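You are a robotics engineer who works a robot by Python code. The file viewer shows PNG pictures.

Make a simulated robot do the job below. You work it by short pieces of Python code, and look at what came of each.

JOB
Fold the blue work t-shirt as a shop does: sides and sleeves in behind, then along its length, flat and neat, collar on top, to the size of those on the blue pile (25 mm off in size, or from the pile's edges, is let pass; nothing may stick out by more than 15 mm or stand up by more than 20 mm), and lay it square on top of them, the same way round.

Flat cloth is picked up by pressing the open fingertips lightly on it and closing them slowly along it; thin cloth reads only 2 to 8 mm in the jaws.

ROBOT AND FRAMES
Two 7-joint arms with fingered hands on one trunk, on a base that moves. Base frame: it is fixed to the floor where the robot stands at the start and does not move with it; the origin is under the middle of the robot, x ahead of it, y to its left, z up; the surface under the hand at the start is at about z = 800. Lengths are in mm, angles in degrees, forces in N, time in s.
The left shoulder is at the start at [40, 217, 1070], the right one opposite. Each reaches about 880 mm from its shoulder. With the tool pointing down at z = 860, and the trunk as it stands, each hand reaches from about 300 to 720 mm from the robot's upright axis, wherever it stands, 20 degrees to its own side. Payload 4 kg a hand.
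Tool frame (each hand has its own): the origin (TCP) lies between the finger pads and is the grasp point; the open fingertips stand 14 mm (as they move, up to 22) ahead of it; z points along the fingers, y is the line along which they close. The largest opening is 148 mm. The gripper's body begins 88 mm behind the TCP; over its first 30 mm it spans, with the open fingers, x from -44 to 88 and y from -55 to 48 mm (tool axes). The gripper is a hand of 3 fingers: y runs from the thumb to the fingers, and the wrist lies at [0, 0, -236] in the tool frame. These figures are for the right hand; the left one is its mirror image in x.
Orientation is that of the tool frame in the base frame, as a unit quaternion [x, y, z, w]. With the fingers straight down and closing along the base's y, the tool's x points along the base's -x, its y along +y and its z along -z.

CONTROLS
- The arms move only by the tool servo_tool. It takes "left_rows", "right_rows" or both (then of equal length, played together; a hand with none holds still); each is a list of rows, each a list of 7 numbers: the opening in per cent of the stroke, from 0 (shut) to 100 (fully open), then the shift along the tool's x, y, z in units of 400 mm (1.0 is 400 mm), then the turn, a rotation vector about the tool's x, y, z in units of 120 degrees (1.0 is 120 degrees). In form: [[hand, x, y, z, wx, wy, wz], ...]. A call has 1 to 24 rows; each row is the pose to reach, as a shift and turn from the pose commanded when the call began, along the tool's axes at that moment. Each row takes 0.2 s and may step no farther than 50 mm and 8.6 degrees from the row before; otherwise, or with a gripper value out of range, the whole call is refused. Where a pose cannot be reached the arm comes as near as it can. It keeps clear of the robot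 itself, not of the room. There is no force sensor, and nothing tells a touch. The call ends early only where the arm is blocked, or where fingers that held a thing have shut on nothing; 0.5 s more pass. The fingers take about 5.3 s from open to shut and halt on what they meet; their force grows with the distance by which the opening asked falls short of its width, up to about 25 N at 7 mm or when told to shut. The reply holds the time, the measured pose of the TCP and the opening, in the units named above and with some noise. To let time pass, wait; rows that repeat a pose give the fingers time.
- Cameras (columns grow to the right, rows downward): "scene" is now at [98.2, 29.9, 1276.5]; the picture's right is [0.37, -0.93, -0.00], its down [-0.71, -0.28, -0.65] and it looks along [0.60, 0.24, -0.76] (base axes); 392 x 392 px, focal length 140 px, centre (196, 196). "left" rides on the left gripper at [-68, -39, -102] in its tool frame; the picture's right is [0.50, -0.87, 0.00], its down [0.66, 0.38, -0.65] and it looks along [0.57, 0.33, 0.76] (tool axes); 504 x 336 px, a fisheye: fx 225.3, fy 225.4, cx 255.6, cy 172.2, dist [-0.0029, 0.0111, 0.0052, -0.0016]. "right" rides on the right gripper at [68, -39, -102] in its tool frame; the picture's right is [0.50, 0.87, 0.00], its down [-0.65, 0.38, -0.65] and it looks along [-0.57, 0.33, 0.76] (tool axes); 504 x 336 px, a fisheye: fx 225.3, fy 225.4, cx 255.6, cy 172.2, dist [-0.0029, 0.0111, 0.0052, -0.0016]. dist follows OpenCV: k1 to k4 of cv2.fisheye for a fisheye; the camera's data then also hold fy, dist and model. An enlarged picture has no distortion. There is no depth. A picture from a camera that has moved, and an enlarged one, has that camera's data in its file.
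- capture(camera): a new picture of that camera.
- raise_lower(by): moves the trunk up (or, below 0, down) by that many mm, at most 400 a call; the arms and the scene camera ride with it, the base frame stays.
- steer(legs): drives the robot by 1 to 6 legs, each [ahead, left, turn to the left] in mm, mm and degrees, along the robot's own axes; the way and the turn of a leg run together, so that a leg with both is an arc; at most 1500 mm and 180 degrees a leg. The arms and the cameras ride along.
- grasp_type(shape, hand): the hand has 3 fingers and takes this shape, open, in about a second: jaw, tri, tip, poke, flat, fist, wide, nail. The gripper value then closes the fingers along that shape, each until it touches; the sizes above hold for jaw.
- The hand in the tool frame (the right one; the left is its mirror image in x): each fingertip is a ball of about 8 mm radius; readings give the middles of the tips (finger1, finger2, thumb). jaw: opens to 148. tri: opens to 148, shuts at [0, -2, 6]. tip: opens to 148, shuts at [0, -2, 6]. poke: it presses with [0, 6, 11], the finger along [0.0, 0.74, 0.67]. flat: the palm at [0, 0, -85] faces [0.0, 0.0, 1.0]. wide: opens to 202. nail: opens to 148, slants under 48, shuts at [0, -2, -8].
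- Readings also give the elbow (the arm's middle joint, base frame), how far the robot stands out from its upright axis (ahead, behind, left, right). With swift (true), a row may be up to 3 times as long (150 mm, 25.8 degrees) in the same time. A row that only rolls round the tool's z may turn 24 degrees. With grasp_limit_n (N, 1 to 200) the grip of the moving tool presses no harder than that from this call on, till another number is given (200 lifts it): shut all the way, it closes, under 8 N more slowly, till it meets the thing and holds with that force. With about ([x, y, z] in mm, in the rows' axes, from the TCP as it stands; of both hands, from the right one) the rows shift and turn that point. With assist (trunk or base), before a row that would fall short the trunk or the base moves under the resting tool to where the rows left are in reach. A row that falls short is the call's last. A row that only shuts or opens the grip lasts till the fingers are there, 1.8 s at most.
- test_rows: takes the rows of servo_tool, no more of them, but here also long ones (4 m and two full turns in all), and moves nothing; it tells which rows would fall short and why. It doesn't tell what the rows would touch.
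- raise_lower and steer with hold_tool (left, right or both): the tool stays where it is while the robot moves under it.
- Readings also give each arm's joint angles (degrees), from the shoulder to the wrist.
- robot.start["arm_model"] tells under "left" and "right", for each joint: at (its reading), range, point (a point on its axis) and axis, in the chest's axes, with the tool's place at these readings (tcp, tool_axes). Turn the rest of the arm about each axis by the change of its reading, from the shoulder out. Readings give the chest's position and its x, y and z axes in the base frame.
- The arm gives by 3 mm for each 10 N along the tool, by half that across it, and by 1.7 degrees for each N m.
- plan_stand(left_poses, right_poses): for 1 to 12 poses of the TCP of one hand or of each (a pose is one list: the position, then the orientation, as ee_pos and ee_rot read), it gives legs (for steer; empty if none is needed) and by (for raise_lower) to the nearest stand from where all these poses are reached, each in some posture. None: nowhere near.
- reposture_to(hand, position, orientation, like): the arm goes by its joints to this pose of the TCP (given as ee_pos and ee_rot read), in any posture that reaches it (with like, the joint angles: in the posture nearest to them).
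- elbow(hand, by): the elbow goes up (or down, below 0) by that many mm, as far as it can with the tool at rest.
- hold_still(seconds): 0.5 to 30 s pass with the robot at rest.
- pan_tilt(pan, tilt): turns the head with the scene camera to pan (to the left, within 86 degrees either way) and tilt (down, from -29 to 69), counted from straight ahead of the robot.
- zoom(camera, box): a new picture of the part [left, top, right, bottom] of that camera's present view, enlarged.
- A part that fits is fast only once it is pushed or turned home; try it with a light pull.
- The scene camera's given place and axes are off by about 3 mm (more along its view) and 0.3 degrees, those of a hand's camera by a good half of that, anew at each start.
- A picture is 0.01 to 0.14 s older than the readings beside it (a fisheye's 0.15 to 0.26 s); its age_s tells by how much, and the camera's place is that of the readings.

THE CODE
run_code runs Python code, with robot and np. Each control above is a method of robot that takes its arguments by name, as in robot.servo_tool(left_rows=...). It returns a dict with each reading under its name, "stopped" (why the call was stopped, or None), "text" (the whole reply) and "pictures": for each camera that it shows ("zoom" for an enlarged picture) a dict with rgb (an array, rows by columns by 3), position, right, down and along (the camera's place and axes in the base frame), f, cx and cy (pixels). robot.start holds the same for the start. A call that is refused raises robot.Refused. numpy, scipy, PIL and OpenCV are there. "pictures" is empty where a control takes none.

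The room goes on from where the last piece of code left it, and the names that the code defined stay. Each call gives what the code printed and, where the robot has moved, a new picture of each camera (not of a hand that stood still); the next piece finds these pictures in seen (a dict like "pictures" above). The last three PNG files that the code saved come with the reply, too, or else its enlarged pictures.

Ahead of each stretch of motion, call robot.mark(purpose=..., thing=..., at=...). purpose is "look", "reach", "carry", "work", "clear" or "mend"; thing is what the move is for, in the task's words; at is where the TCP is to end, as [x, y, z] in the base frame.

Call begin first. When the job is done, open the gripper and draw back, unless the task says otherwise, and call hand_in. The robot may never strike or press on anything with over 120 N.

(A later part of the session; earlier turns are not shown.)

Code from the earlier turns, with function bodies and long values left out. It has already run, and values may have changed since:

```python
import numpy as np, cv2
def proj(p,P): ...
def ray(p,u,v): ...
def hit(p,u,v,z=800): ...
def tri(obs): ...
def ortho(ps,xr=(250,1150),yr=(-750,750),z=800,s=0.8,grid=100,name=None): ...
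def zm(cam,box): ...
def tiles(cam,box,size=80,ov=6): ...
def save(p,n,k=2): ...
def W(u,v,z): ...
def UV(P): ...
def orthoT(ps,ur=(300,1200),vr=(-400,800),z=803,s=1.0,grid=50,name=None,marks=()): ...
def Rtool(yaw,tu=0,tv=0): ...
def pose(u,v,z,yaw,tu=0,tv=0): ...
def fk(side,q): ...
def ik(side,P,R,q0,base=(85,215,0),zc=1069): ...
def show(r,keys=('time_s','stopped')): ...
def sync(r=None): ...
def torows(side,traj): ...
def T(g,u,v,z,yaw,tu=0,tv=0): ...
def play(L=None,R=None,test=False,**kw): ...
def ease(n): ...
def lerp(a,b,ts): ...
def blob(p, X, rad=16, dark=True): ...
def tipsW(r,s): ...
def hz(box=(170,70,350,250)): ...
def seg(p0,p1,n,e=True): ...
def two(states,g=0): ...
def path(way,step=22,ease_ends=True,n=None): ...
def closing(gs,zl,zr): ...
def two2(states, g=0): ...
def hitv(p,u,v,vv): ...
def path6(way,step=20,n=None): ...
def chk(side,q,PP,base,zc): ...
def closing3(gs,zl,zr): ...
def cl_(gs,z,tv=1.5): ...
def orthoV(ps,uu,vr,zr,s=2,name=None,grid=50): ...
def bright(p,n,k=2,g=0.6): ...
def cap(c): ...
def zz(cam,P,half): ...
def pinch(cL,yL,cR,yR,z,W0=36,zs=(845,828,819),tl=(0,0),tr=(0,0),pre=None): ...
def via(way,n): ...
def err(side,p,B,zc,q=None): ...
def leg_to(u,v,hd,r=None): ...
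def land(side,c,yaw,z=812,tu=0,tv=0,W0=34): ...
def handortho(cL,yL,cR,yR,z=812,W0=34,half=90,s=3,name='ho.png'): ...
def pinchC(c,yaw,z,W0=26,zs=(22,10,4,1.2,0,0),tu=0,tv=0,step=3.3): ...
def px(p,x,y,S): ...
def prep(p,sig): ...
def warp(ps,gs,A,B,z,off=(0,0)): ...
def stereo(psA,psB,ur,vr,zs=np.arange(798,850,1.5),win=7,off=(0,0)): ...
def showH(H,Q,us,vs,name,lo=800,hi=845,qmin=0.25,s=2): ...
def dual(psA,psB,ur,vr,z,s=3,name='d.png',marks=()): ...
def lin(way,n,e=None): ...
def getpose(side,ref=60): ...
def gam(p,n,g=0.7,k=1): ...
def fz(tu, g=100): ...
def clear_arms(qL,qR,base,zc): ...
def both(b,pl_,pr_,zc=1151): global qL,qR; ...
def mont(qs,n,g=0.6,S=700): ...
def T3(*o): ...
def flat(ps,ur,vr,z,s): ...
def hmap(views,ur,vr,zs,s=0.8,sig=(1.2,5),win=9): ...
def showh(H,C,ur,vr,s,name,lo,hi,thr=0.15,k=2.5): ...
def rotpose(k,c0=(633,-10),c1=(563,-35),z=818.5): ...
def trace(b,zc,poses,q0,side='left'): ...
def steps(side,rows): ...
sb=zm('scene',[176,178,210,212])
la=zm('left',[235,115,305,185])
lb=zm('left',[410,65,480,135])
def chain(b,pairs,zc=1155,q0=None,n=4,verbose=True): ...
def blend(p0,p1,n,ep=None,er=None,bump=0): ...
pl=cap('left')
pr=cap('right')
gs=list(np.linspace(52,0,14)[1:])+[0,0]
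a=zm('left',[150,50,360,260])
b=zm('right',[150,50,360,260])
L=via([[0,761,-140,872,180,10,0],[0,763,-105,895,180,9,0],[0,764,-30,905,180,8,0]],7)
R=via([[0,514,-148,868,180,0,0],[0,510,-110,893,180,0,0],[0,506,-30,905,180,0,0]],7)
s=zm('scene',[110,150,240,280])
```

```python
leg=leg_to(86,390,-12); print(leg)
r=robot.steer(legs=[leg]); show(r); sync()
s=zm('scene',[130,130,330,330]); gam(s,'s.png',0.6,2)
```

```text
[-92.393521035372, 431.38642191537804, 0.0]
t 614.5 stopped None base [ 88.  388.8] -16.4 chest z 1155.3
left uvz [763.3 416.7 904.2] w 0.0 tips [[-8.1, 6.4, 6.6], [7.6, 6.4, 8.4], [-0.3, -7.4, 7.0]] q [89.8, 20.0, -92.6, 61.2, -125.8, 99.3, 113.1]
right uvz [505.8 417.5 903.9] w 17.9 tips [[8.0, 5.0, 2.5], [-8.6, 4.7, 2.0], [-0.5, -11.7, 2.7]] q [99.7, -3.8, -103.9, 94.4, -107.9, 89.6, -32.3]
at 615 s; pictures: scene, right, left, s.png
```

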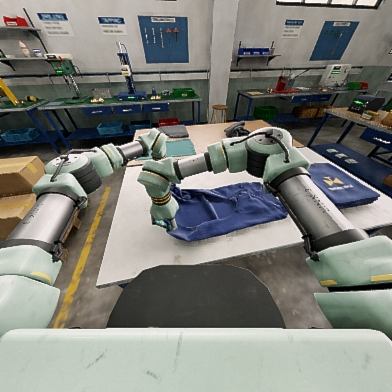

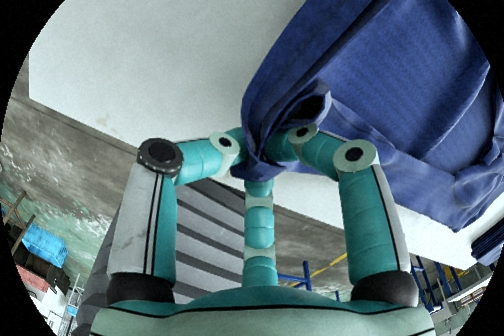

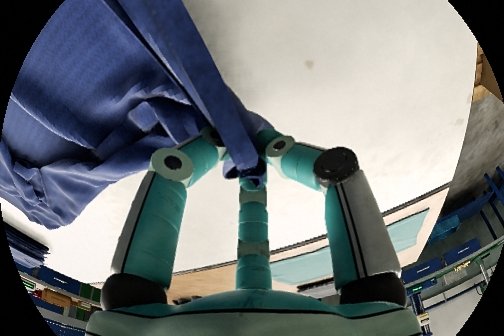

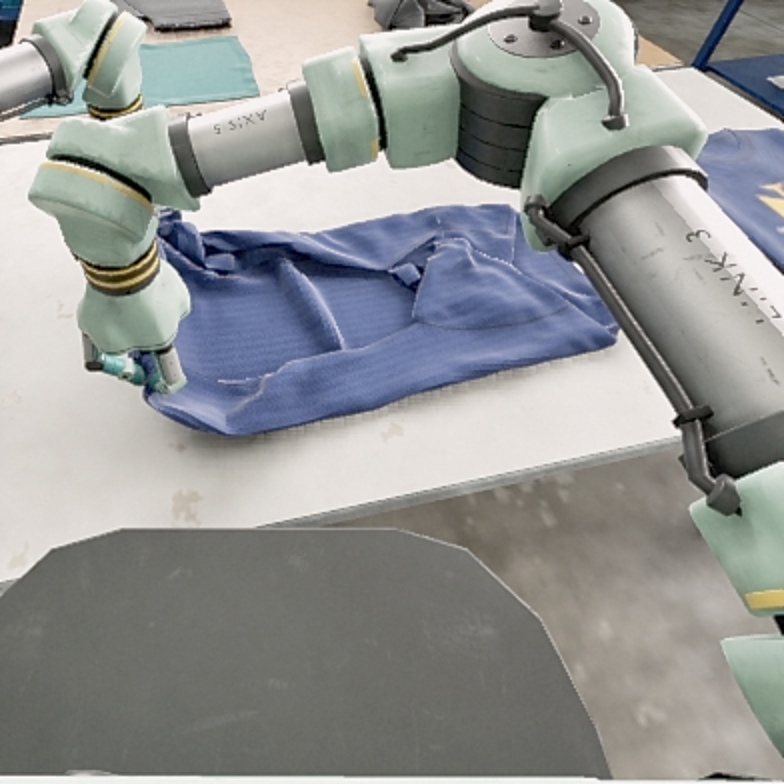

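```python
ps=tiles('scene',(150,165,300,255),size=50)
orthoT(ps,(420,880),(-230,560),z=812,s=1.6,name='o.png')
```

```text
at 615 s; pictures: o.png
```

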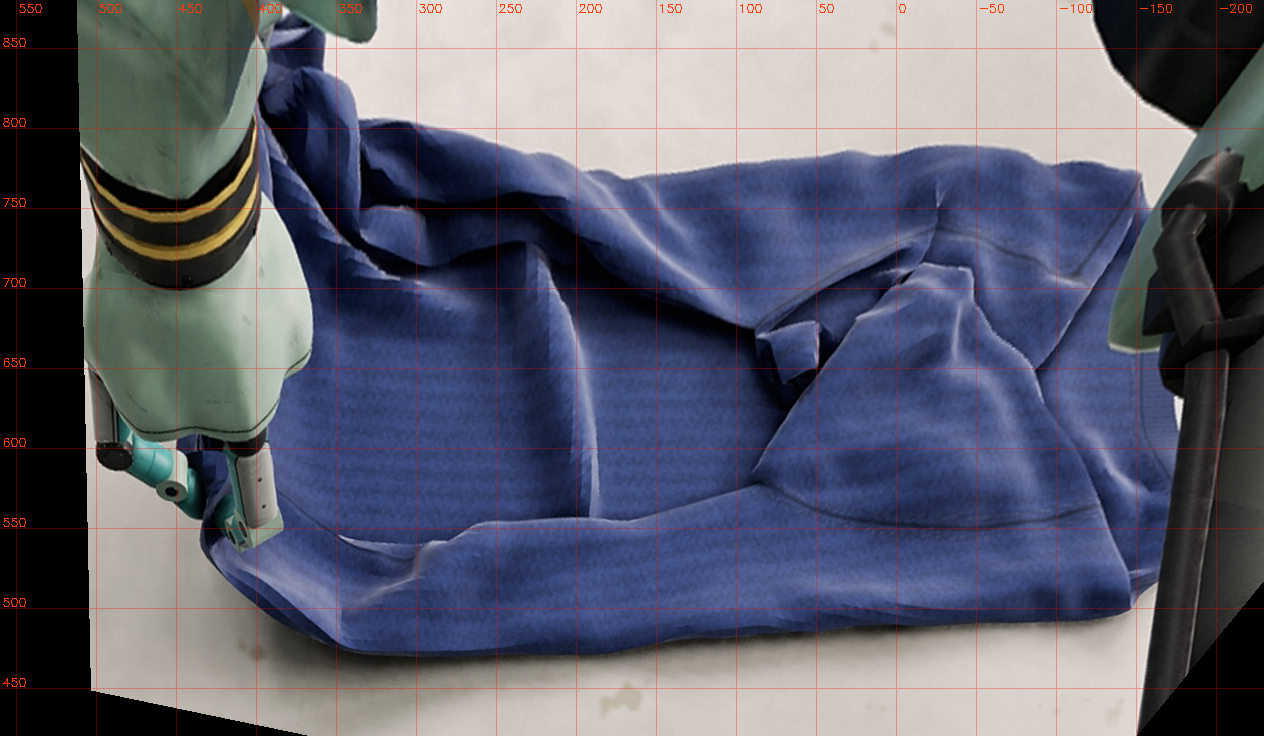

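```python
L=via([[0,763.3,416.7,904,180,8,0],[0,768,452,880,180,6,3],[0,772,476,845,180,5,5],[0,772,478,828,180,5,5]],8)
R=via([[0,505.8,417.5,904,180,0,0],[0,503,452,880,180,0,5],[0,499,476,845,180,0,9],[0,499,478,828,180,0,9]],8)
play(L,R,test=True)
```

```text
every row is in reach
left fingertips at the last pose, as now bent (base frame): [[801.0, 408.0, 820.0], [817.0, 406.0, 820.0], [810.0, 421.0, 822.0]]
right fingertips at the last pose, as now bent (base frame): [[544.0, 429.0, 825.0], [528.0, 430.0, 825.0], [537.0, 445.0, 827.0]]
at 615 s; pictures: scene
```

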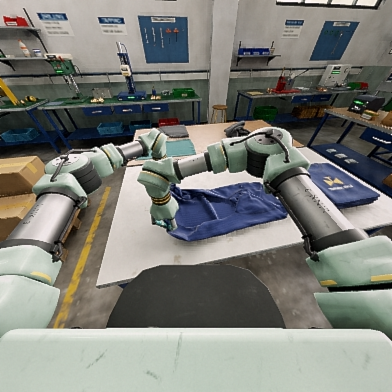

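```python
robot.mark(purpose='mend',thing='blue t-shirt: lay the hem down taut',at=[float(x) for x in W(772,478,828)])
r=play(L,R)
ps=tiles('scene',(130,165,300,255),size=50)
orthoT(ps,(420,880),(-230,560),z=812,s=1.6,name='o.png')
```

```text
t 617.9 stopped None base [ 88.  388.8] -16.4 chest z 1155.3
left uvz [772.  477.5 828.4] w 0.0 tips [[-8.1, 6.4, 6.6], [7.9, 5.6, 8.4], [-0.3, -7.4, 7.0]] q [83.7, 21.3, -95.8, 54.2, -126.3, 95.5, 107.0]
right uvz [499.1 476.4 827.8] w 17.9 tips [[8.0, 5.0, 2.5], [-8.5, 3.2, 2.3], [-0.5, -11.7, 2.7]] q [87.8, -7.2, -104.9, 90.3, -114.4, 78.5, -25.8]
TEXT ["left joints allow a turn about the tool's z of: [280.0, -70.0]", "right joints allow a turn about the tool's z of: [230.0, -150.0]"]
at 618 s; pictures: scene, right, left, o.png
```

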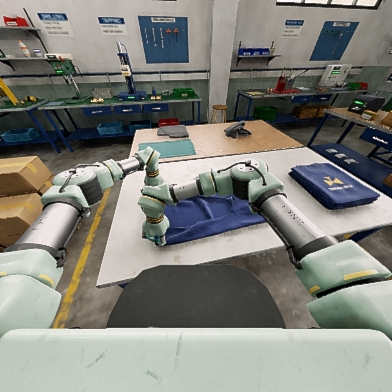

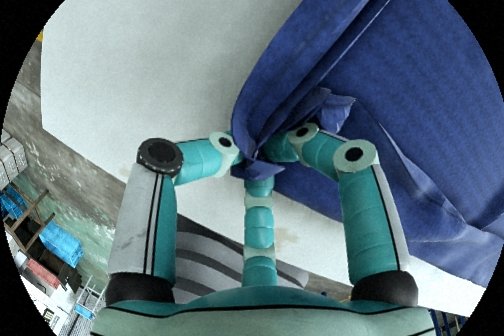

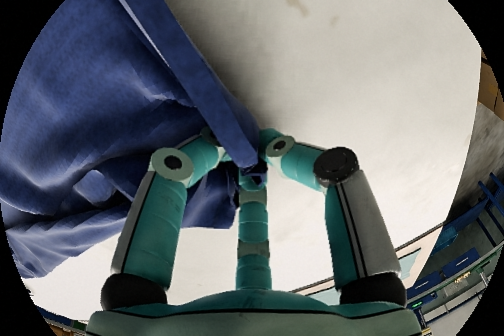

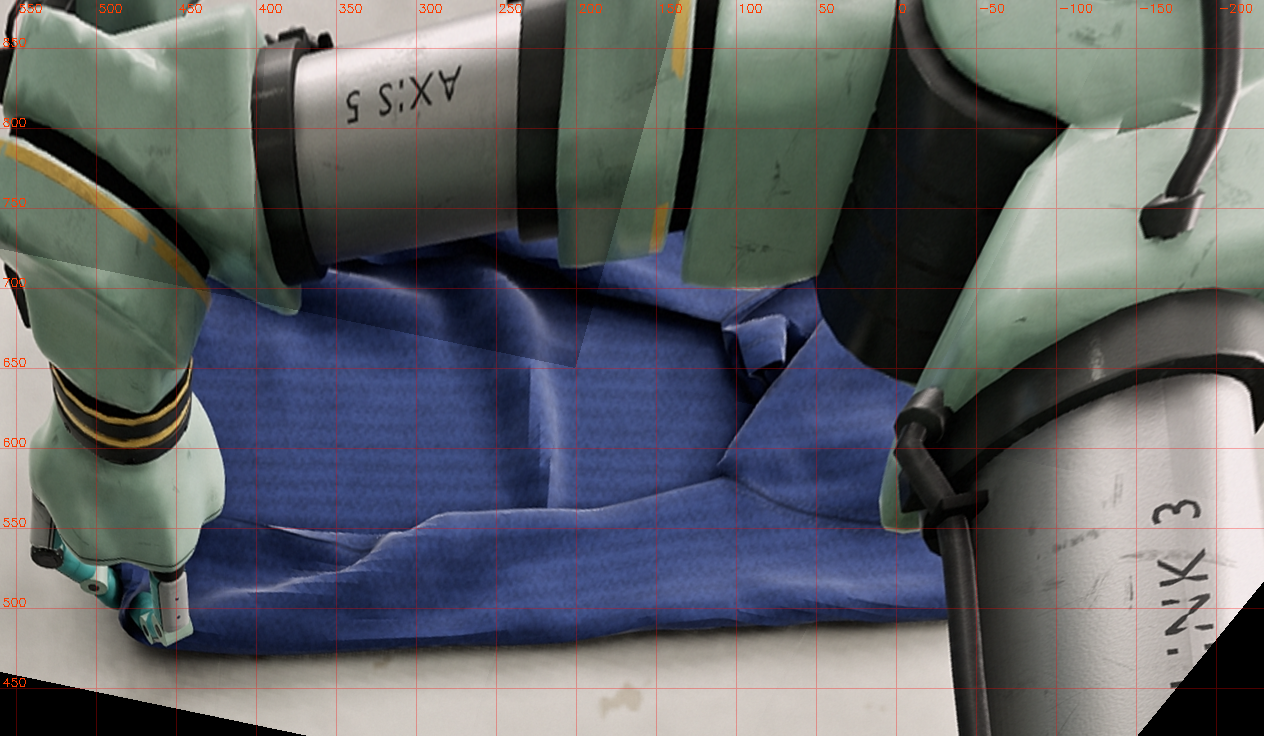

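```python
robot.mark(purpose='mend',thing='blue t-shirt: let go of the hem corners',at=[float(x) for x in W(765,485,900)])
L=[];R=[]
for i,g in enumerate(np.linspace(4,36,9)):
    k=g/36
    L.append(T(g,772,478+6*k,828+3*k,180,5,5)); R.append(T(g,499,478+4*k,828+3*k,180,0,9))
L+=via([[36,772,484,831,180,5,5],[36,772,488,860,180,5,3],[36,765,480,905,180,5,0]],6)
R+=via([[36,499,482,831,180,0,9],[36,499,484,860,180,0,8],[36,505,470,905,180,0,5]],6)
r=play(L,R)
pl=cap('left'); pr=cap('right'); gam(pl,'l.png',0.6,2); gam(pr,'r.png',0.6,2)
```

```text
t 623.7 stopped None base [ 88.  388.7] -16.4 chest z 1155.3
left uvz [765.3 478.8 905.4] w 52.5 tips [[-29.8, 17.0, 6.5], [30.0, 16.8, 5.2], [0.7, -34.1, 6.4]] q [90.4, 26.7, -93.5, 62.5, -123.0, 100.6, 106.5]
right uvz [504.8 468.1 905.2] w 52.8 tips [[29.8, 17.4, 6.1], [-30.5, 16.8, 5.9], [0.7, -35.7, 5.9]] q [97.5, -7.8, -101.1, 89.9, -107.1, 86.7, -30.7]
TEXT ["left joints allow a turn about the tool's z of: [280.0, -70.0]", "right joints allow a turn about the tool's z of: [230.0, -140.0]"]
at 624 s; pictures: scene, right, left, l.png, r.png
```

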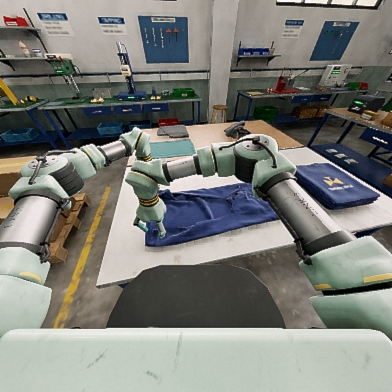

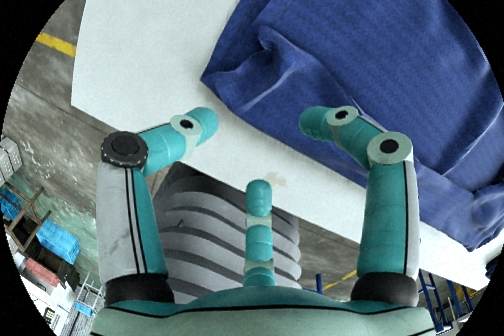

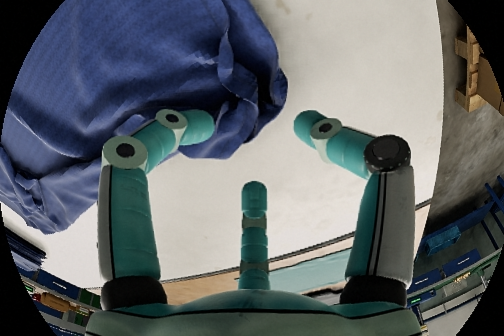

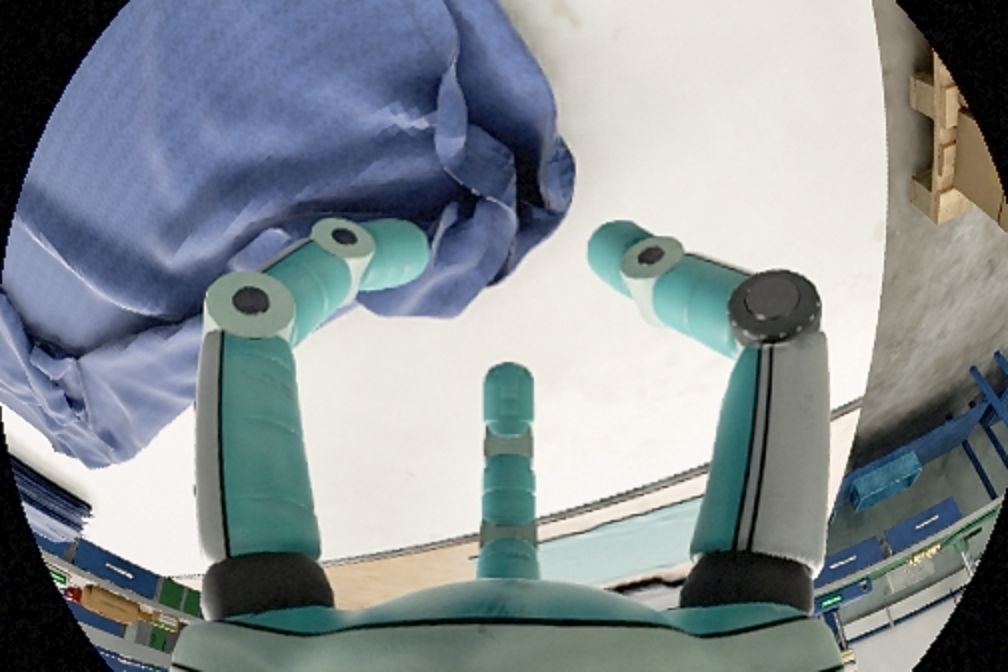

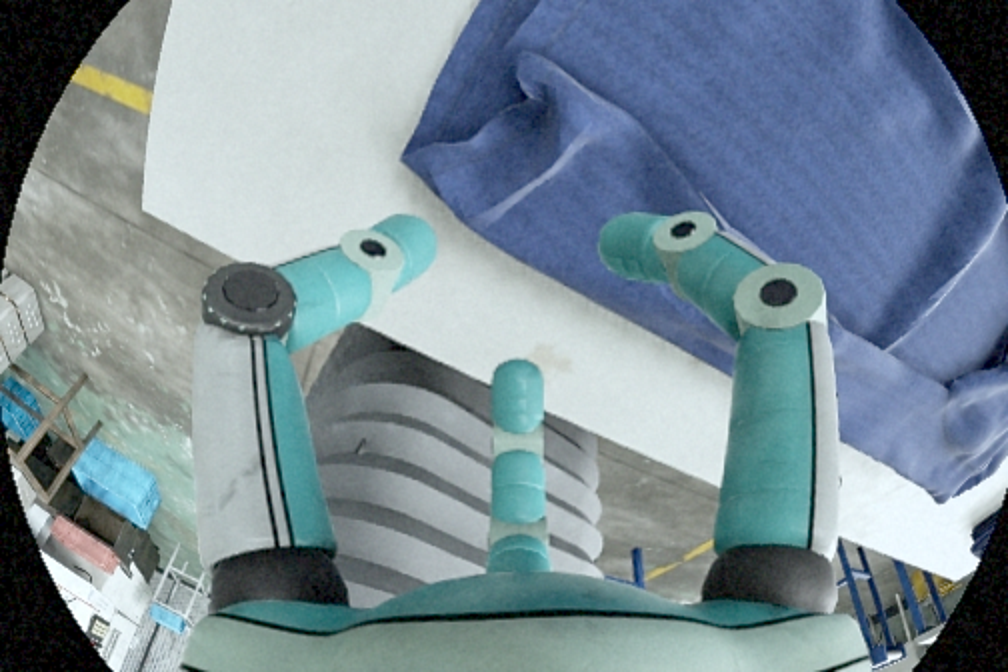

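```python
ps=tiles('scene',(130,165,300,255),size=45)
orthoT(ps,(420,880),(-230,560),z=812,s=1.6,name='o.png')
PL=tiles('left',(20,0,300,200),size=100); PR=tiles('right',(190,0,470,200),size=100)
orthoT(PL,(620,860),(250,540),z=812,s=3.2,grid=20,name='a.png'); orthoT(PR,(440,680),(250,540),z=812,s=3.2,grid=20,name='b.png')
```

```text
at 624 s; pictures: o.png, a.png, b.png
```

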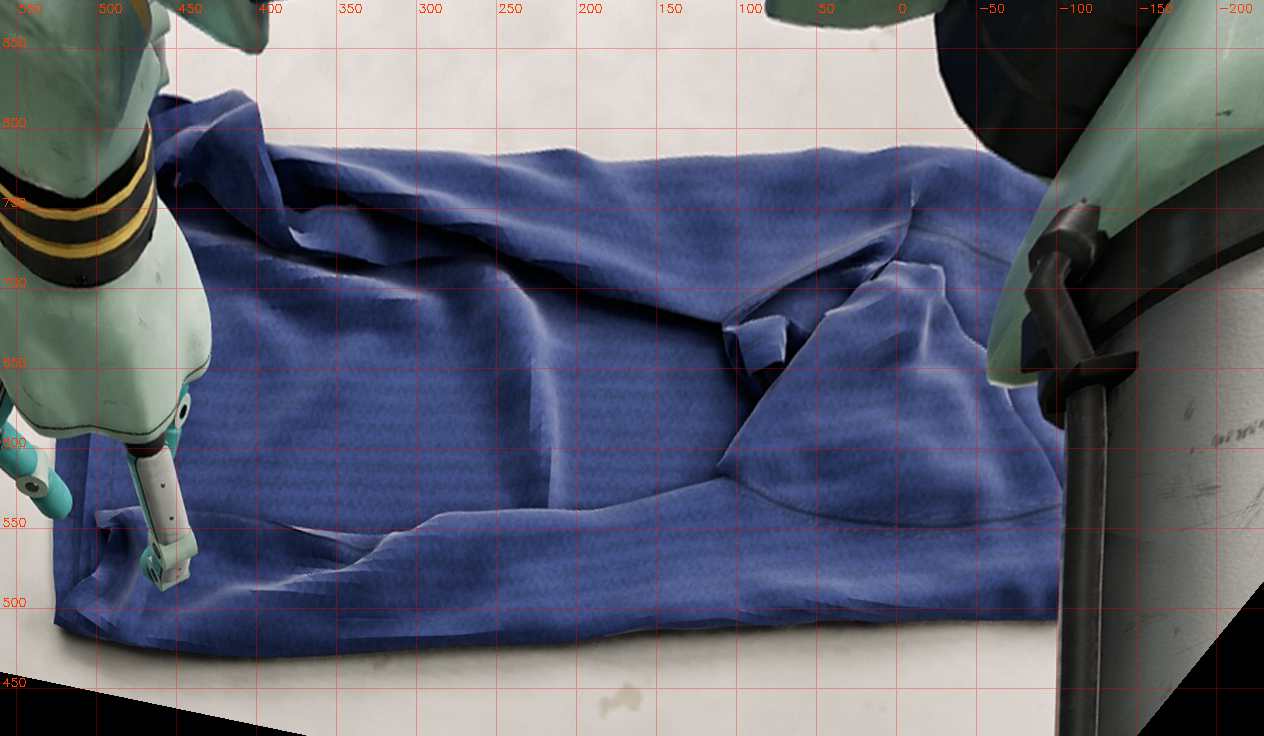

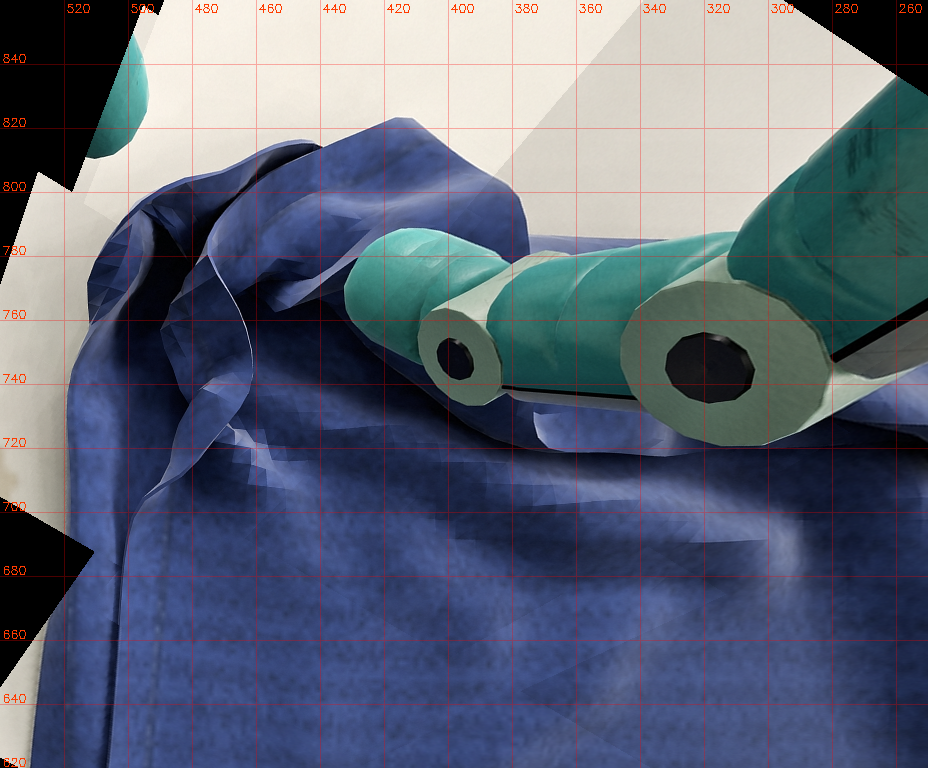

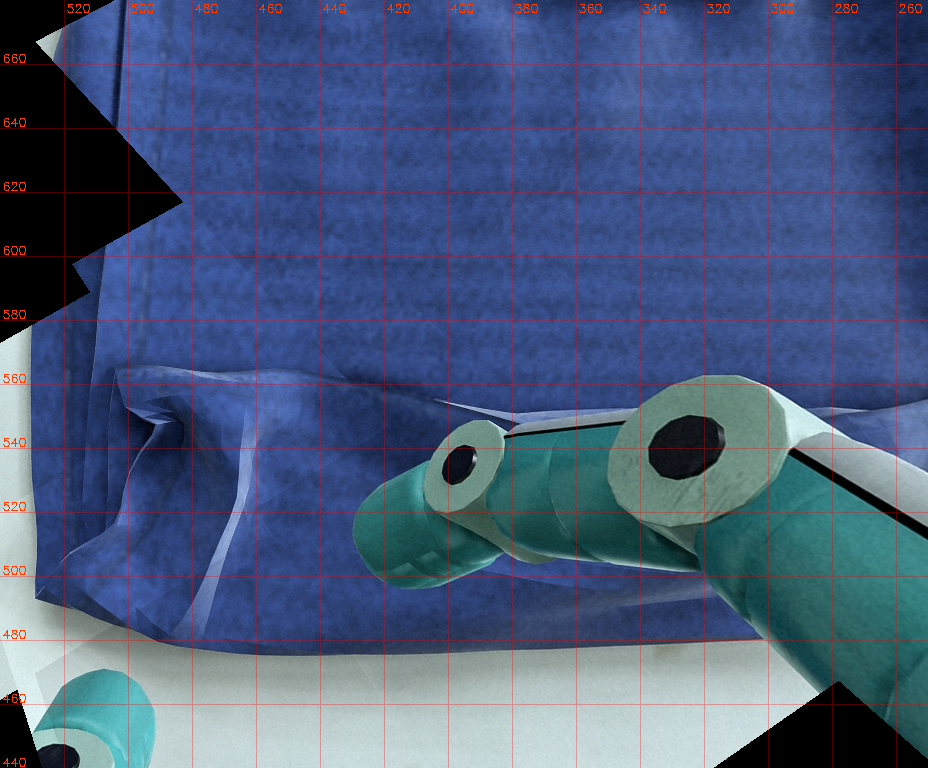

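```python
sb=zm('scene',[150,178,186,214]); lb=zm('left',[190,55,300,165]); 
mont([sb,lb],'b.png',0.5,700)
sa=zm('scene',[135,215,171,251]); ra=zm('right',[195,10,305,120]); mont([sa,ra],'a.png',0.55,700)
```

```text
at 624 s; pictures: b.png, a.png
```

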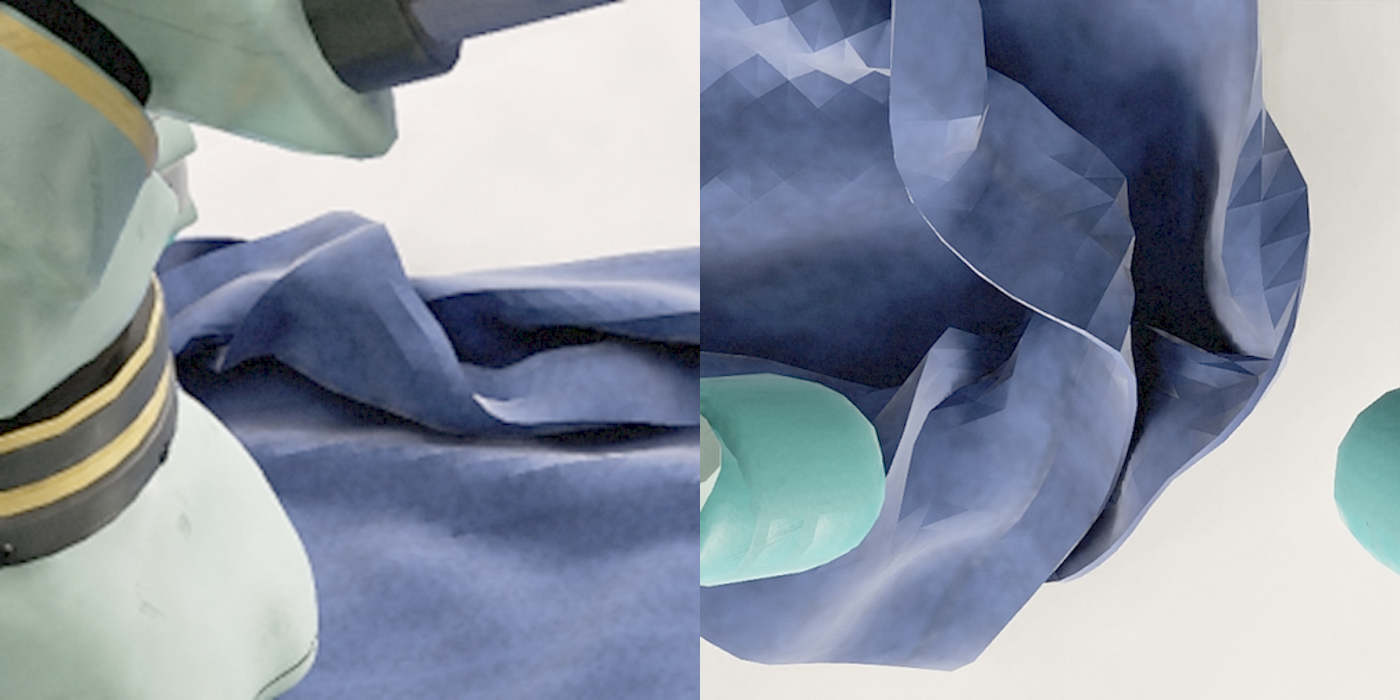

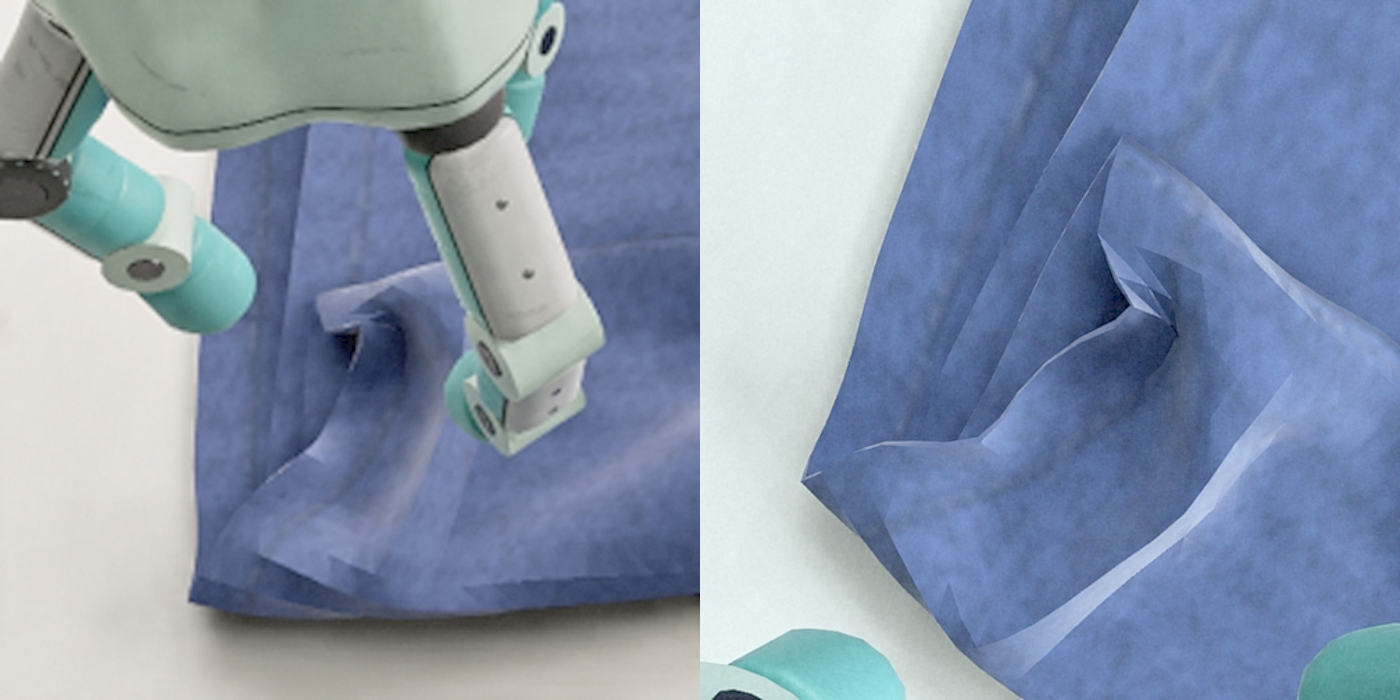

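```python
for nm,(A,a_),(B,b_) in [('far peak',(sb,(350,212)),(lb,(262,668))),('far peak2',(sb,(385,228)),(lb,(85,663))),('far seam',(sb,(245,240)),(lb,(355,580))),('far nub',(sb,(215,370)),(lb,(248,330))),
   ('near corner',(sa,(316,298)),(ra,(420,140))),('near F corner',(sa,(190,602)),(ra,(103,482))),('near kink',(sa,(312,450)),(ra,(283,437))),('near notch',(sa,(357,335)),(ra,(432,308)))]:
    P,e=tri([px(A,*a_,700),px(B,*b_,700)]); print(nm,UV(P).round(0),e)
```

```text
far peak [828. 410. 807.] [array([-0.5,  1.3]), array([-0. ,  2.8])]
far peak2 [792. 399. 832.] [array([-0.1, -0. ]), array([0. , 0.1])]
far seam [815. 441. 813.] [array([-0.8,  1.4]), array([-0.4,  3.2])]
far nub [764. 452. 811.] [array([-1.3,  1.5]), array([-1.3,  4.4])]
near corner [565. 504. 805.] [array([-1.7,  0.6]), array([3., 1.])]
near F corner [492. 528. 809.] [array([-2.8,  0.5]), array([3.8, 1.4])]
near kink [519. 502. 816.] [array([-3.7,  1.1]), array([5.5, 1.8])]
near notch [547. 491. 814.] [array([ 0.5, -0.3]), array([-1.1, -0.3])]
at 624 s; pictures: none, as the robot has not moved
```

```python
b=(88,388.7,-11.7)
cur=((765,479,905,180,5,0),(505,468,905,180,0,5))
for tu in (0,4,8,12):
    print(tu); chain(b,[cur,((815,420,815,180,tu,0),(548,484,819,180,0,0))])
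chain(b,[cur,((815,420,815,180,8,0),(582,503,824,180,-8,0))])
for yw in (120,90): chain(b,[cur,((812,418,815,yw,6,0),(548,484,819,180,0,0))])
```

```text
0
(88, 388.7, -11.7) [765 479 905] [  90.   27.  -94.   63. -123.  100.  106.] 0.0 [  97.   -9. -101.   89. -107.   87.  -31.] 0.0 clear 181
(88, 388.7, -11.7) [815 420 815] [  83.    1. -117.   11.  -91.   90.   84.] 21.0 [  88.  -18. -110.   68. -108.   85.  -41.] 0.0 clear 40
4
(88, 388.7, -11.7) [765 479 905] [  90.   27.  -94.   63. -123.  100.  106.] 0.0 [  97.   -9. -101.   89. -107.   87.  -31.] 0.0 clear 181
(88, 388.7, -11.7) [815 420 815] [  82.    1. -105.   11. -104.   89.   86.] 8.7 [  88.  -18. -110.   68. -108.   85.  -41.] 0.0 clear 38
8
(88, 388.7, -11.7) [765 479 905] [  90.   27.  -94.   63. -123.  100.  106.] 0.0 [  97.   -9. -101.   89. -107.   87.  -31.] 0.0 clear 181
(88, 388.7, -11.7) [815 420 815] [  80.    6.  -91.   24. -122.   88.   95.] 0.0 [  88.  -18. -110.   68. -108.   85.  -41.] 0.0 clear 49
12
(88, 388.7, -11.7) [765 479 905] [  90.   27.  -94.   63. -123.  100.  106.] 0.0 [  97.   -9. -101.   89. -107.   87.  -31.] 0.0 clear 181
(88, 388.7, -11.7) [815 420 815] [  80.   12.  -91.   39. -126.   84.  106.] 0.0 [  88.  -18. -110.   68. -108.   85.  -41.] 0.0 clear 70
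(88, 388.7, -11.7) [765 479 905] [  90.   27.  -94.   63. -123.  100.  106.] 0.0 [  97.   -9. -101.   89. -107.   87.  -31.] 0.0 clear 181
(88, 388.7, -11.7) [815 420 815] [  80.    6.  -91.   24. -122.   88.   95.] 0.0 [  77.  -21.  -90.   50. -129.  106.  -64.] 20.5 clear 29
(88, 388.7, -11.7) [765 479 905] [  90.   27.  -94.   63. -123.  100.  106.] 0.0 [  97.   -9. -101.   89. -107.   87.  -31.] 0.0 clear 181
(88, 388.7, -11.7) [812 418 815] [  81.    1.  -97.   11. -113.   88.   27.] 0.7 [  88.  -18. -110.   68. -108.   85.  -41.] 0.0 clear 37
(88, 388.7, -11.7) [765 479 905] [  90.   27.  -94.   63. -123.  100.  106.] 0.0 [  97.   -9. -101.   89. -107.   87.  -31.] 0.0 clear 181
(88, 388.7, -11.7) [812 418 815] [  81.    1.  -99.   11. -111.   88.   -3.] 0.7 [  88.  -18. -110.   68. -108.   85.  -41.] 0.0 clear 37
at 624 s; pictures: none, as the robot has not moved
```

```python
robot.mark(purpose='mend',thing='blue t-shirt: pinch the far side flap at its hem corner',at=[float(x) for x in W(813,420,815)])
pl0=getpose('left',180); pr0=getpose('right',180)
L=via([[36,765,480,905,180,5,0],[33,790,455,900,180,7,0],[30,812,424,865,180,9,0],[30,813,421,832,180,9,0],[30,813,421,819,180,9,0]],11)
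for g in list(np.linspace(30,0,10)[1:])+[0,0]:
    k=1-g/30; L.append(T(g,813,421,818.6-4.2*k,180,9,0))
L+=lin([[0,813,421,814.4,180,9,0],[0,808,428,850,180,9,0]],2)
R=blend([36,505,470,905,180,0,5],[60,560,90,915,100,5,0],16); R+= [R[-1]]*(len(L)-len(R))
print(len(L),steps('left',L),steps('right',R))
play(L,R,test=True)
```

```text
24 [18.3  0.8] [29.9  5. ]
every row is in reach
left fingertips at the last pose, as now bent (base frame): [[810.0, 345.0, 840.0], [869.0, 340.0, 849.0], [844.0, 393.0, 844.0]]
right fingertips at the last pose, as now bent (base frame): [[551.0, 11.0, 907.0], [546.0, 70.0, 907.0], [600.0, 45.0, 912.0]]
at 624 s; pictures: scene
```

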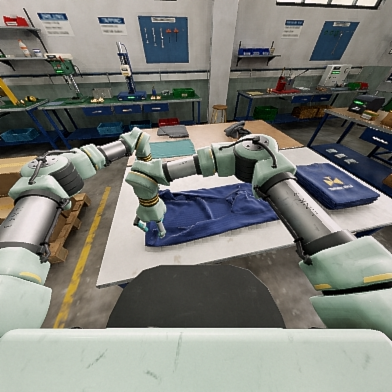

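```python
r=play(L,R)
a=zm('left',[130,30,380,280]); s=zm('scene',[135,165,215,245]); mont([a,s],'a.png',0.55,700)
```

```text
t 630.3 stopped stopped in row 24 (left hand): the held thing left the tool; the commanded pose is now the measured one base [ 88.  388.7] -16.4 chest z 1154.8
left uvz [808.4 425.6 850.1] w 0.0 tips [[-6.1, 4.2, 7.6], [7.1, 4.2, 6.9], [0.3, -7.7, 7.2]] q [84.4, 13.2, -92.5, 40.2, -123.4, 90.8, 102.9]
right uvz [559.2  86.8 914.5] w 88.7 tips [[44.8, 26.3, 5.9], [-45.0, 25.9, 6.0], [-0.3, -52.6, 6.4]] q [99.2, 40.1, -104.3, 100.8, -115.7, 91.9, 11.1]
TEXT ["left joints allow a turn about the tool's z of: [270.0, -70.0]", "right joints allow a turn about the tool's z of: [190.0, -180.0]", 'stopped in row 24 (left hand): the held thing left the tool; the commanded pose is now the measured one']
at 630 s; pictures: scene, right, left, a.png
```

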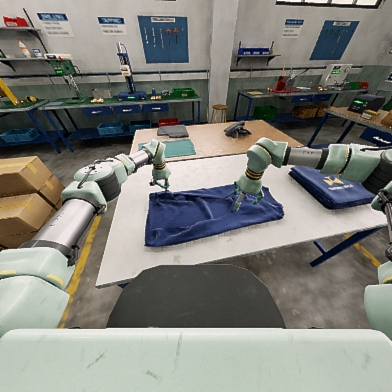

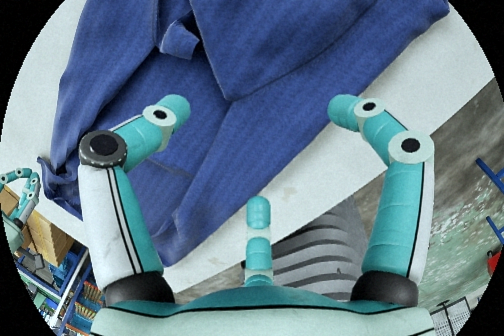

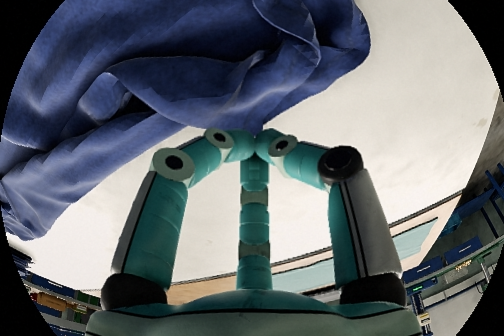

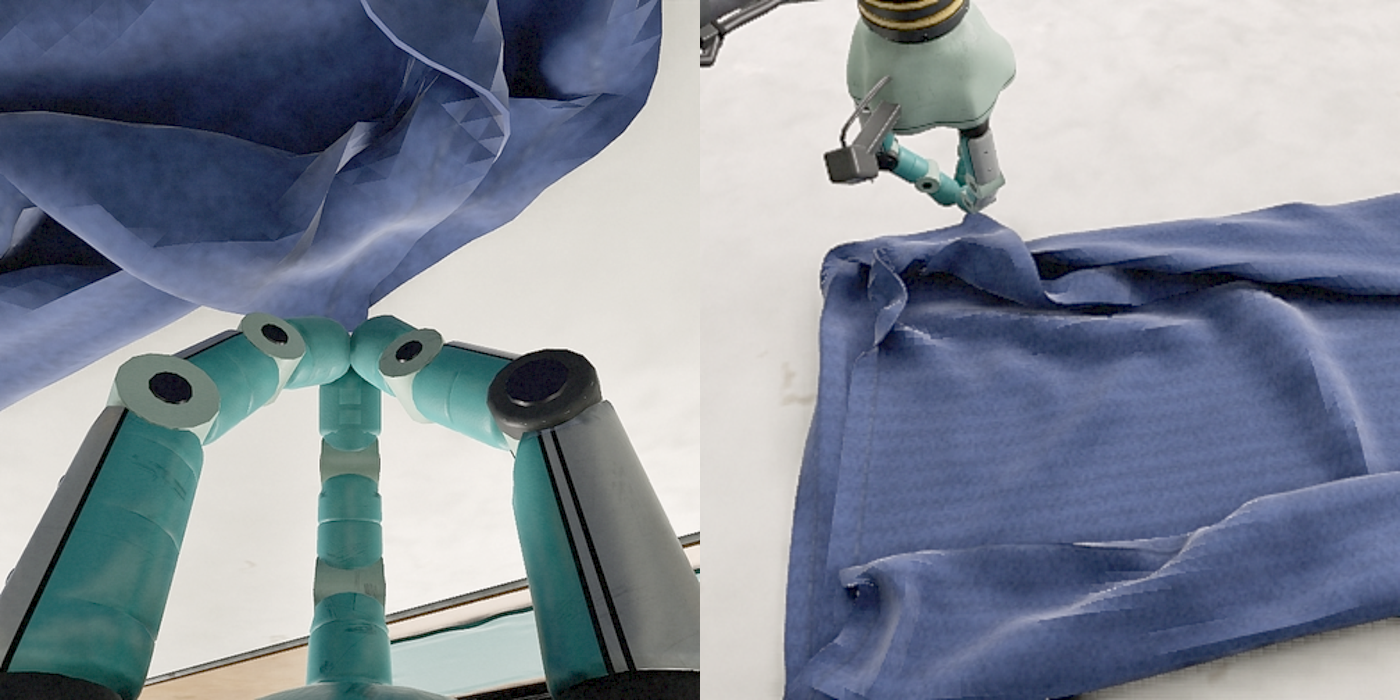

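```python
sync()
sb=zm('scene',[143,178,179,214]); lb=zm('left',[130,0,330,200])
mont([sb,lb],'b.png',0.5,700)
rb=zm('right',[20,130,110,220]); gam(rb,'r.png',0.5,1)
```

```text
at 630 s; pictures: b.png, r.png
```

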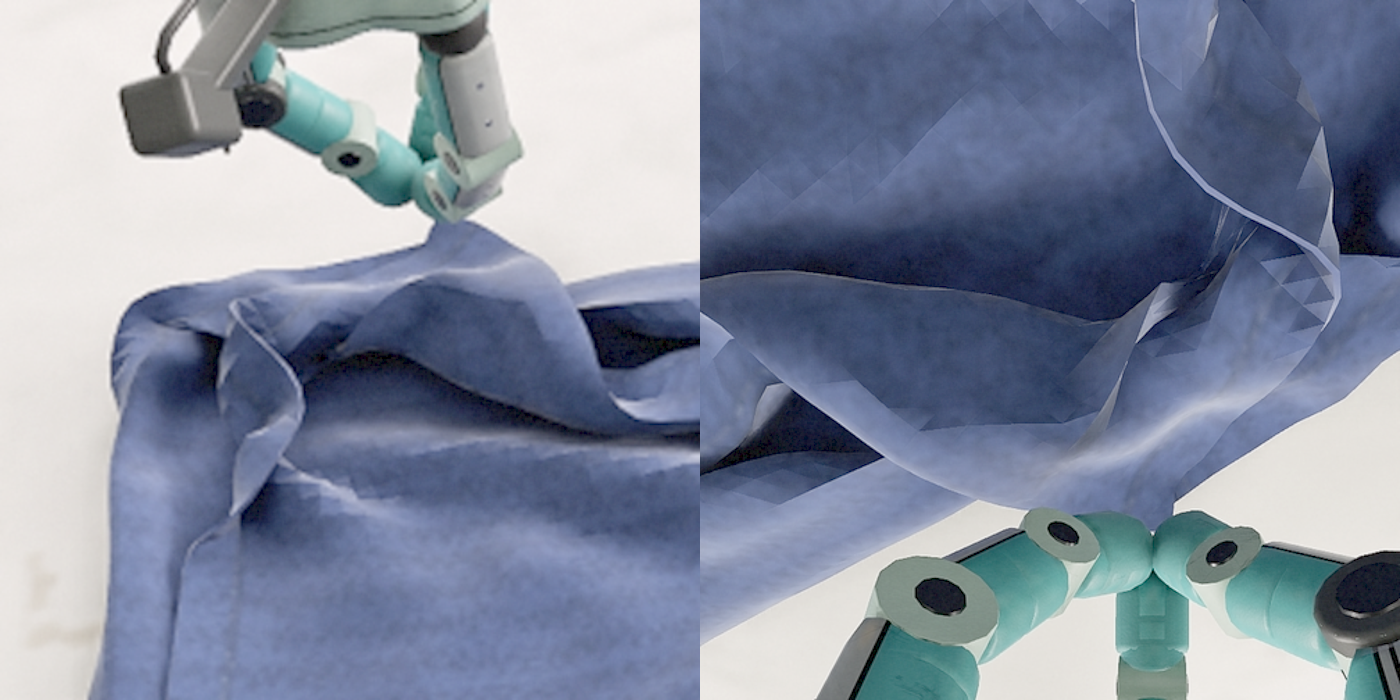

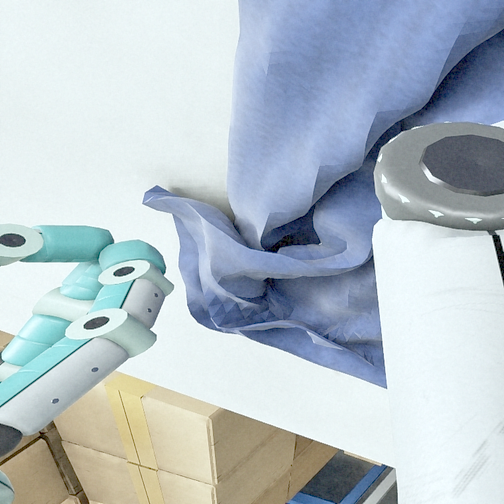

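```python
P,e=tri([px(sb,455,220,700),px(rb,148,193,504)]); print(UV(P),e)
P,e=tri([px(sb,420,275,700),px(lb,440,445,700)]); print(UV(P),e)
p0=getpose('left',180); print(p0)
L=[T(g,p0[0]+(800-p0[0])*k,p0[1]+(423-p0[1])*k,p0[2]+3*np.sin(np.pi*k),180,8,0) for g,k in zip((7,14,21,28,30),(0.2,0.5,0.8,1,1))]
L+=[T(30,800,423,z,180,8,0) for z in (838,827,823)]
for g in list(np.linspace(30,0,10)[1:])+[0,0]:
    k=1-g/30; L.append(T(g,800,423,823-5.5*k,180,8,0))
L+=lin([[0,800,423,817.5,180,8,0],[0,795,430,850,180,8,0]],3)
print(len(L)); r=play(L)
a=zm('left',[130,30,380,280]); s=zm('scene',[135,165,215,245]); mont([a,s],'a.png',0.55,700)
```

```text
[825.4 417.4 808.2] [array([-0.1, -0.3]), array([ 0.6, -0.1])]
[799.5 430.  809.7] [array([-2.1,  2.5]), array([-1.6,  4.5])]
[np.float64(808.44759512055), np.float64(425.5740310965877), np.float64(850.1), np.float64(179.86265466906787), np.float64(8.95896781748333), np.float64(-0.10252924447753498)]
22
t 637.8 stopped None base [ 88.  388.7] -16.4 chest z 1154.8
left uvz [794.2 430.7 849.8] w 13.5 tips [[-4.2, 6.5, 1.0], [5.1, -0.6, 0.6], [-0.1, -8.3, 2.9]] q [84.7, 16.3, -93.1, 47.1, -123.8, 92.2, 106.0]
right uvz [559.1  86.9 914.6] w 88.7 tips [[44.8, 26.3, 5.9], [-45.0, 25.9, 6.0], [-0.3, -52.6, 6.4]] q [99.2, 40.1, -104.3, 100.8, -115.7, 91.9, 11.1]
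TEXT ["left joints allow a turn about the tool's z of: [280.0, -70.0]"]
at 638 s; pictures: scene, left, a.png
```

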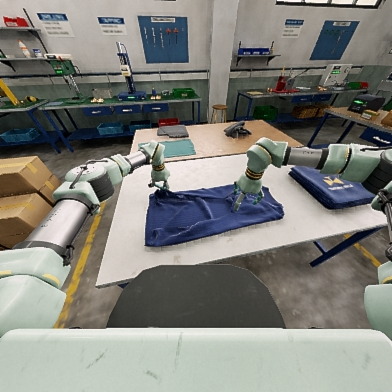

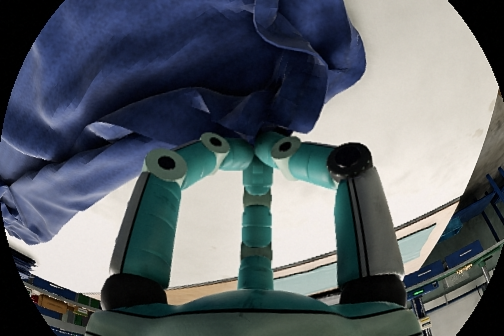

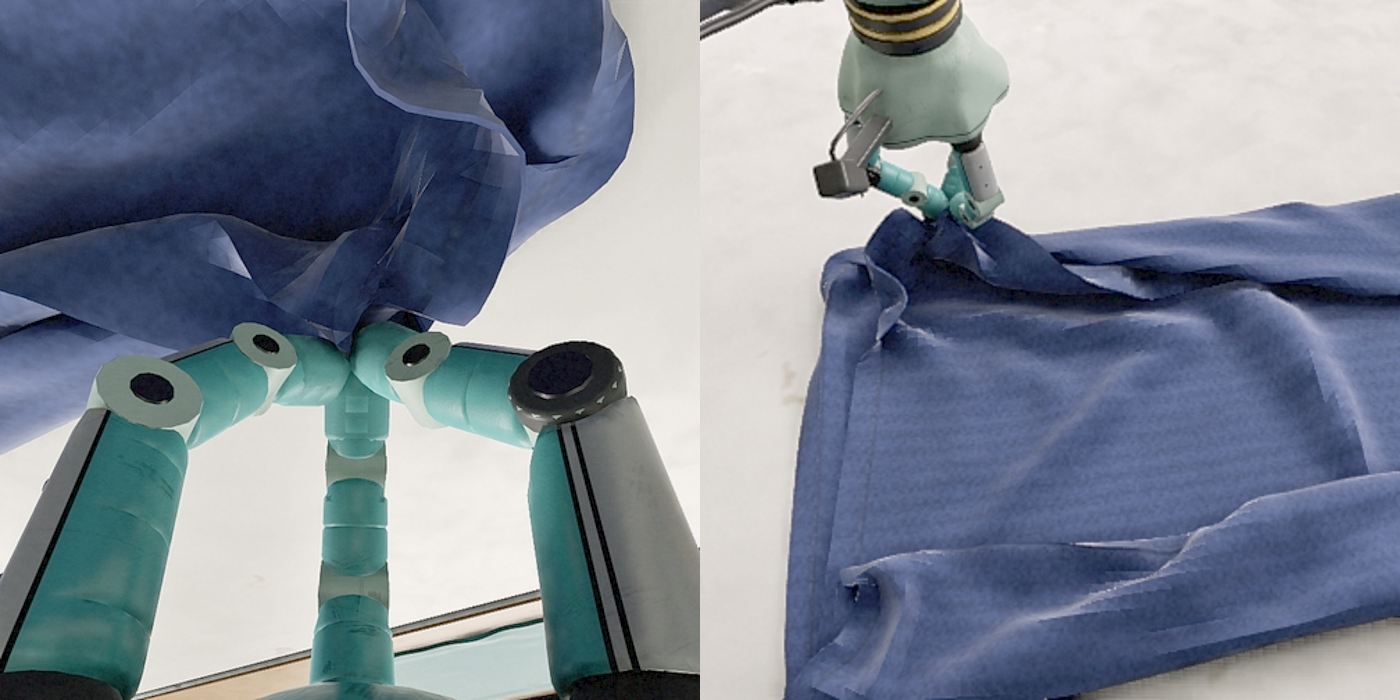

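```python
robot.mark(purpose='work',thing='blue t-shirt: fold the far side in at the hem',at=[float(x) for x in W(682,500,828)])
L=via([[0,795,430,850,180,8,0],[0,785,462,882,170,9,-3],[0,755,488,892,158,11,-7],[0,725,497,884,150,13,-10]],9)
r=play(L)
a=zm('left',[130,10,380,260]); s=zm('scene',[130,170,220,260]); mont([a,s],'a.png',0.55,700)
rb=zm('right',[20,110,180,270]); gam(rb,'r.png',0.5,1)
```

```text
t 640.8 stopped None base [ 88.  388.7] -16.4 chest z 1154.8
left uvz [724.8 498.6 883.5] w 13.3 tips [[-3.2, 5.6, 1.4], [5.1, -0.6, 0.6], [-0.1, -8.3, 2.9]] q [85.2, 42.9, -90.2, 89.4, -124.1, 84.1, 96.5]
right uvz [559.2  87.5 914.7] w 88.7 tips [[44.8, 26.3, 5.9], [-45.0, 25.9, 6.0], [-0.3, -52.6, 6.4]] q [99.2, 40.0, -104.3, 100.7, -115.7, 91.9, 11.0]
TEXT ["left joints allow a turn about the tool's z of: [270.0, -100.0]"]
at 641 s; pictures: scene, left, a.png, r.png
```

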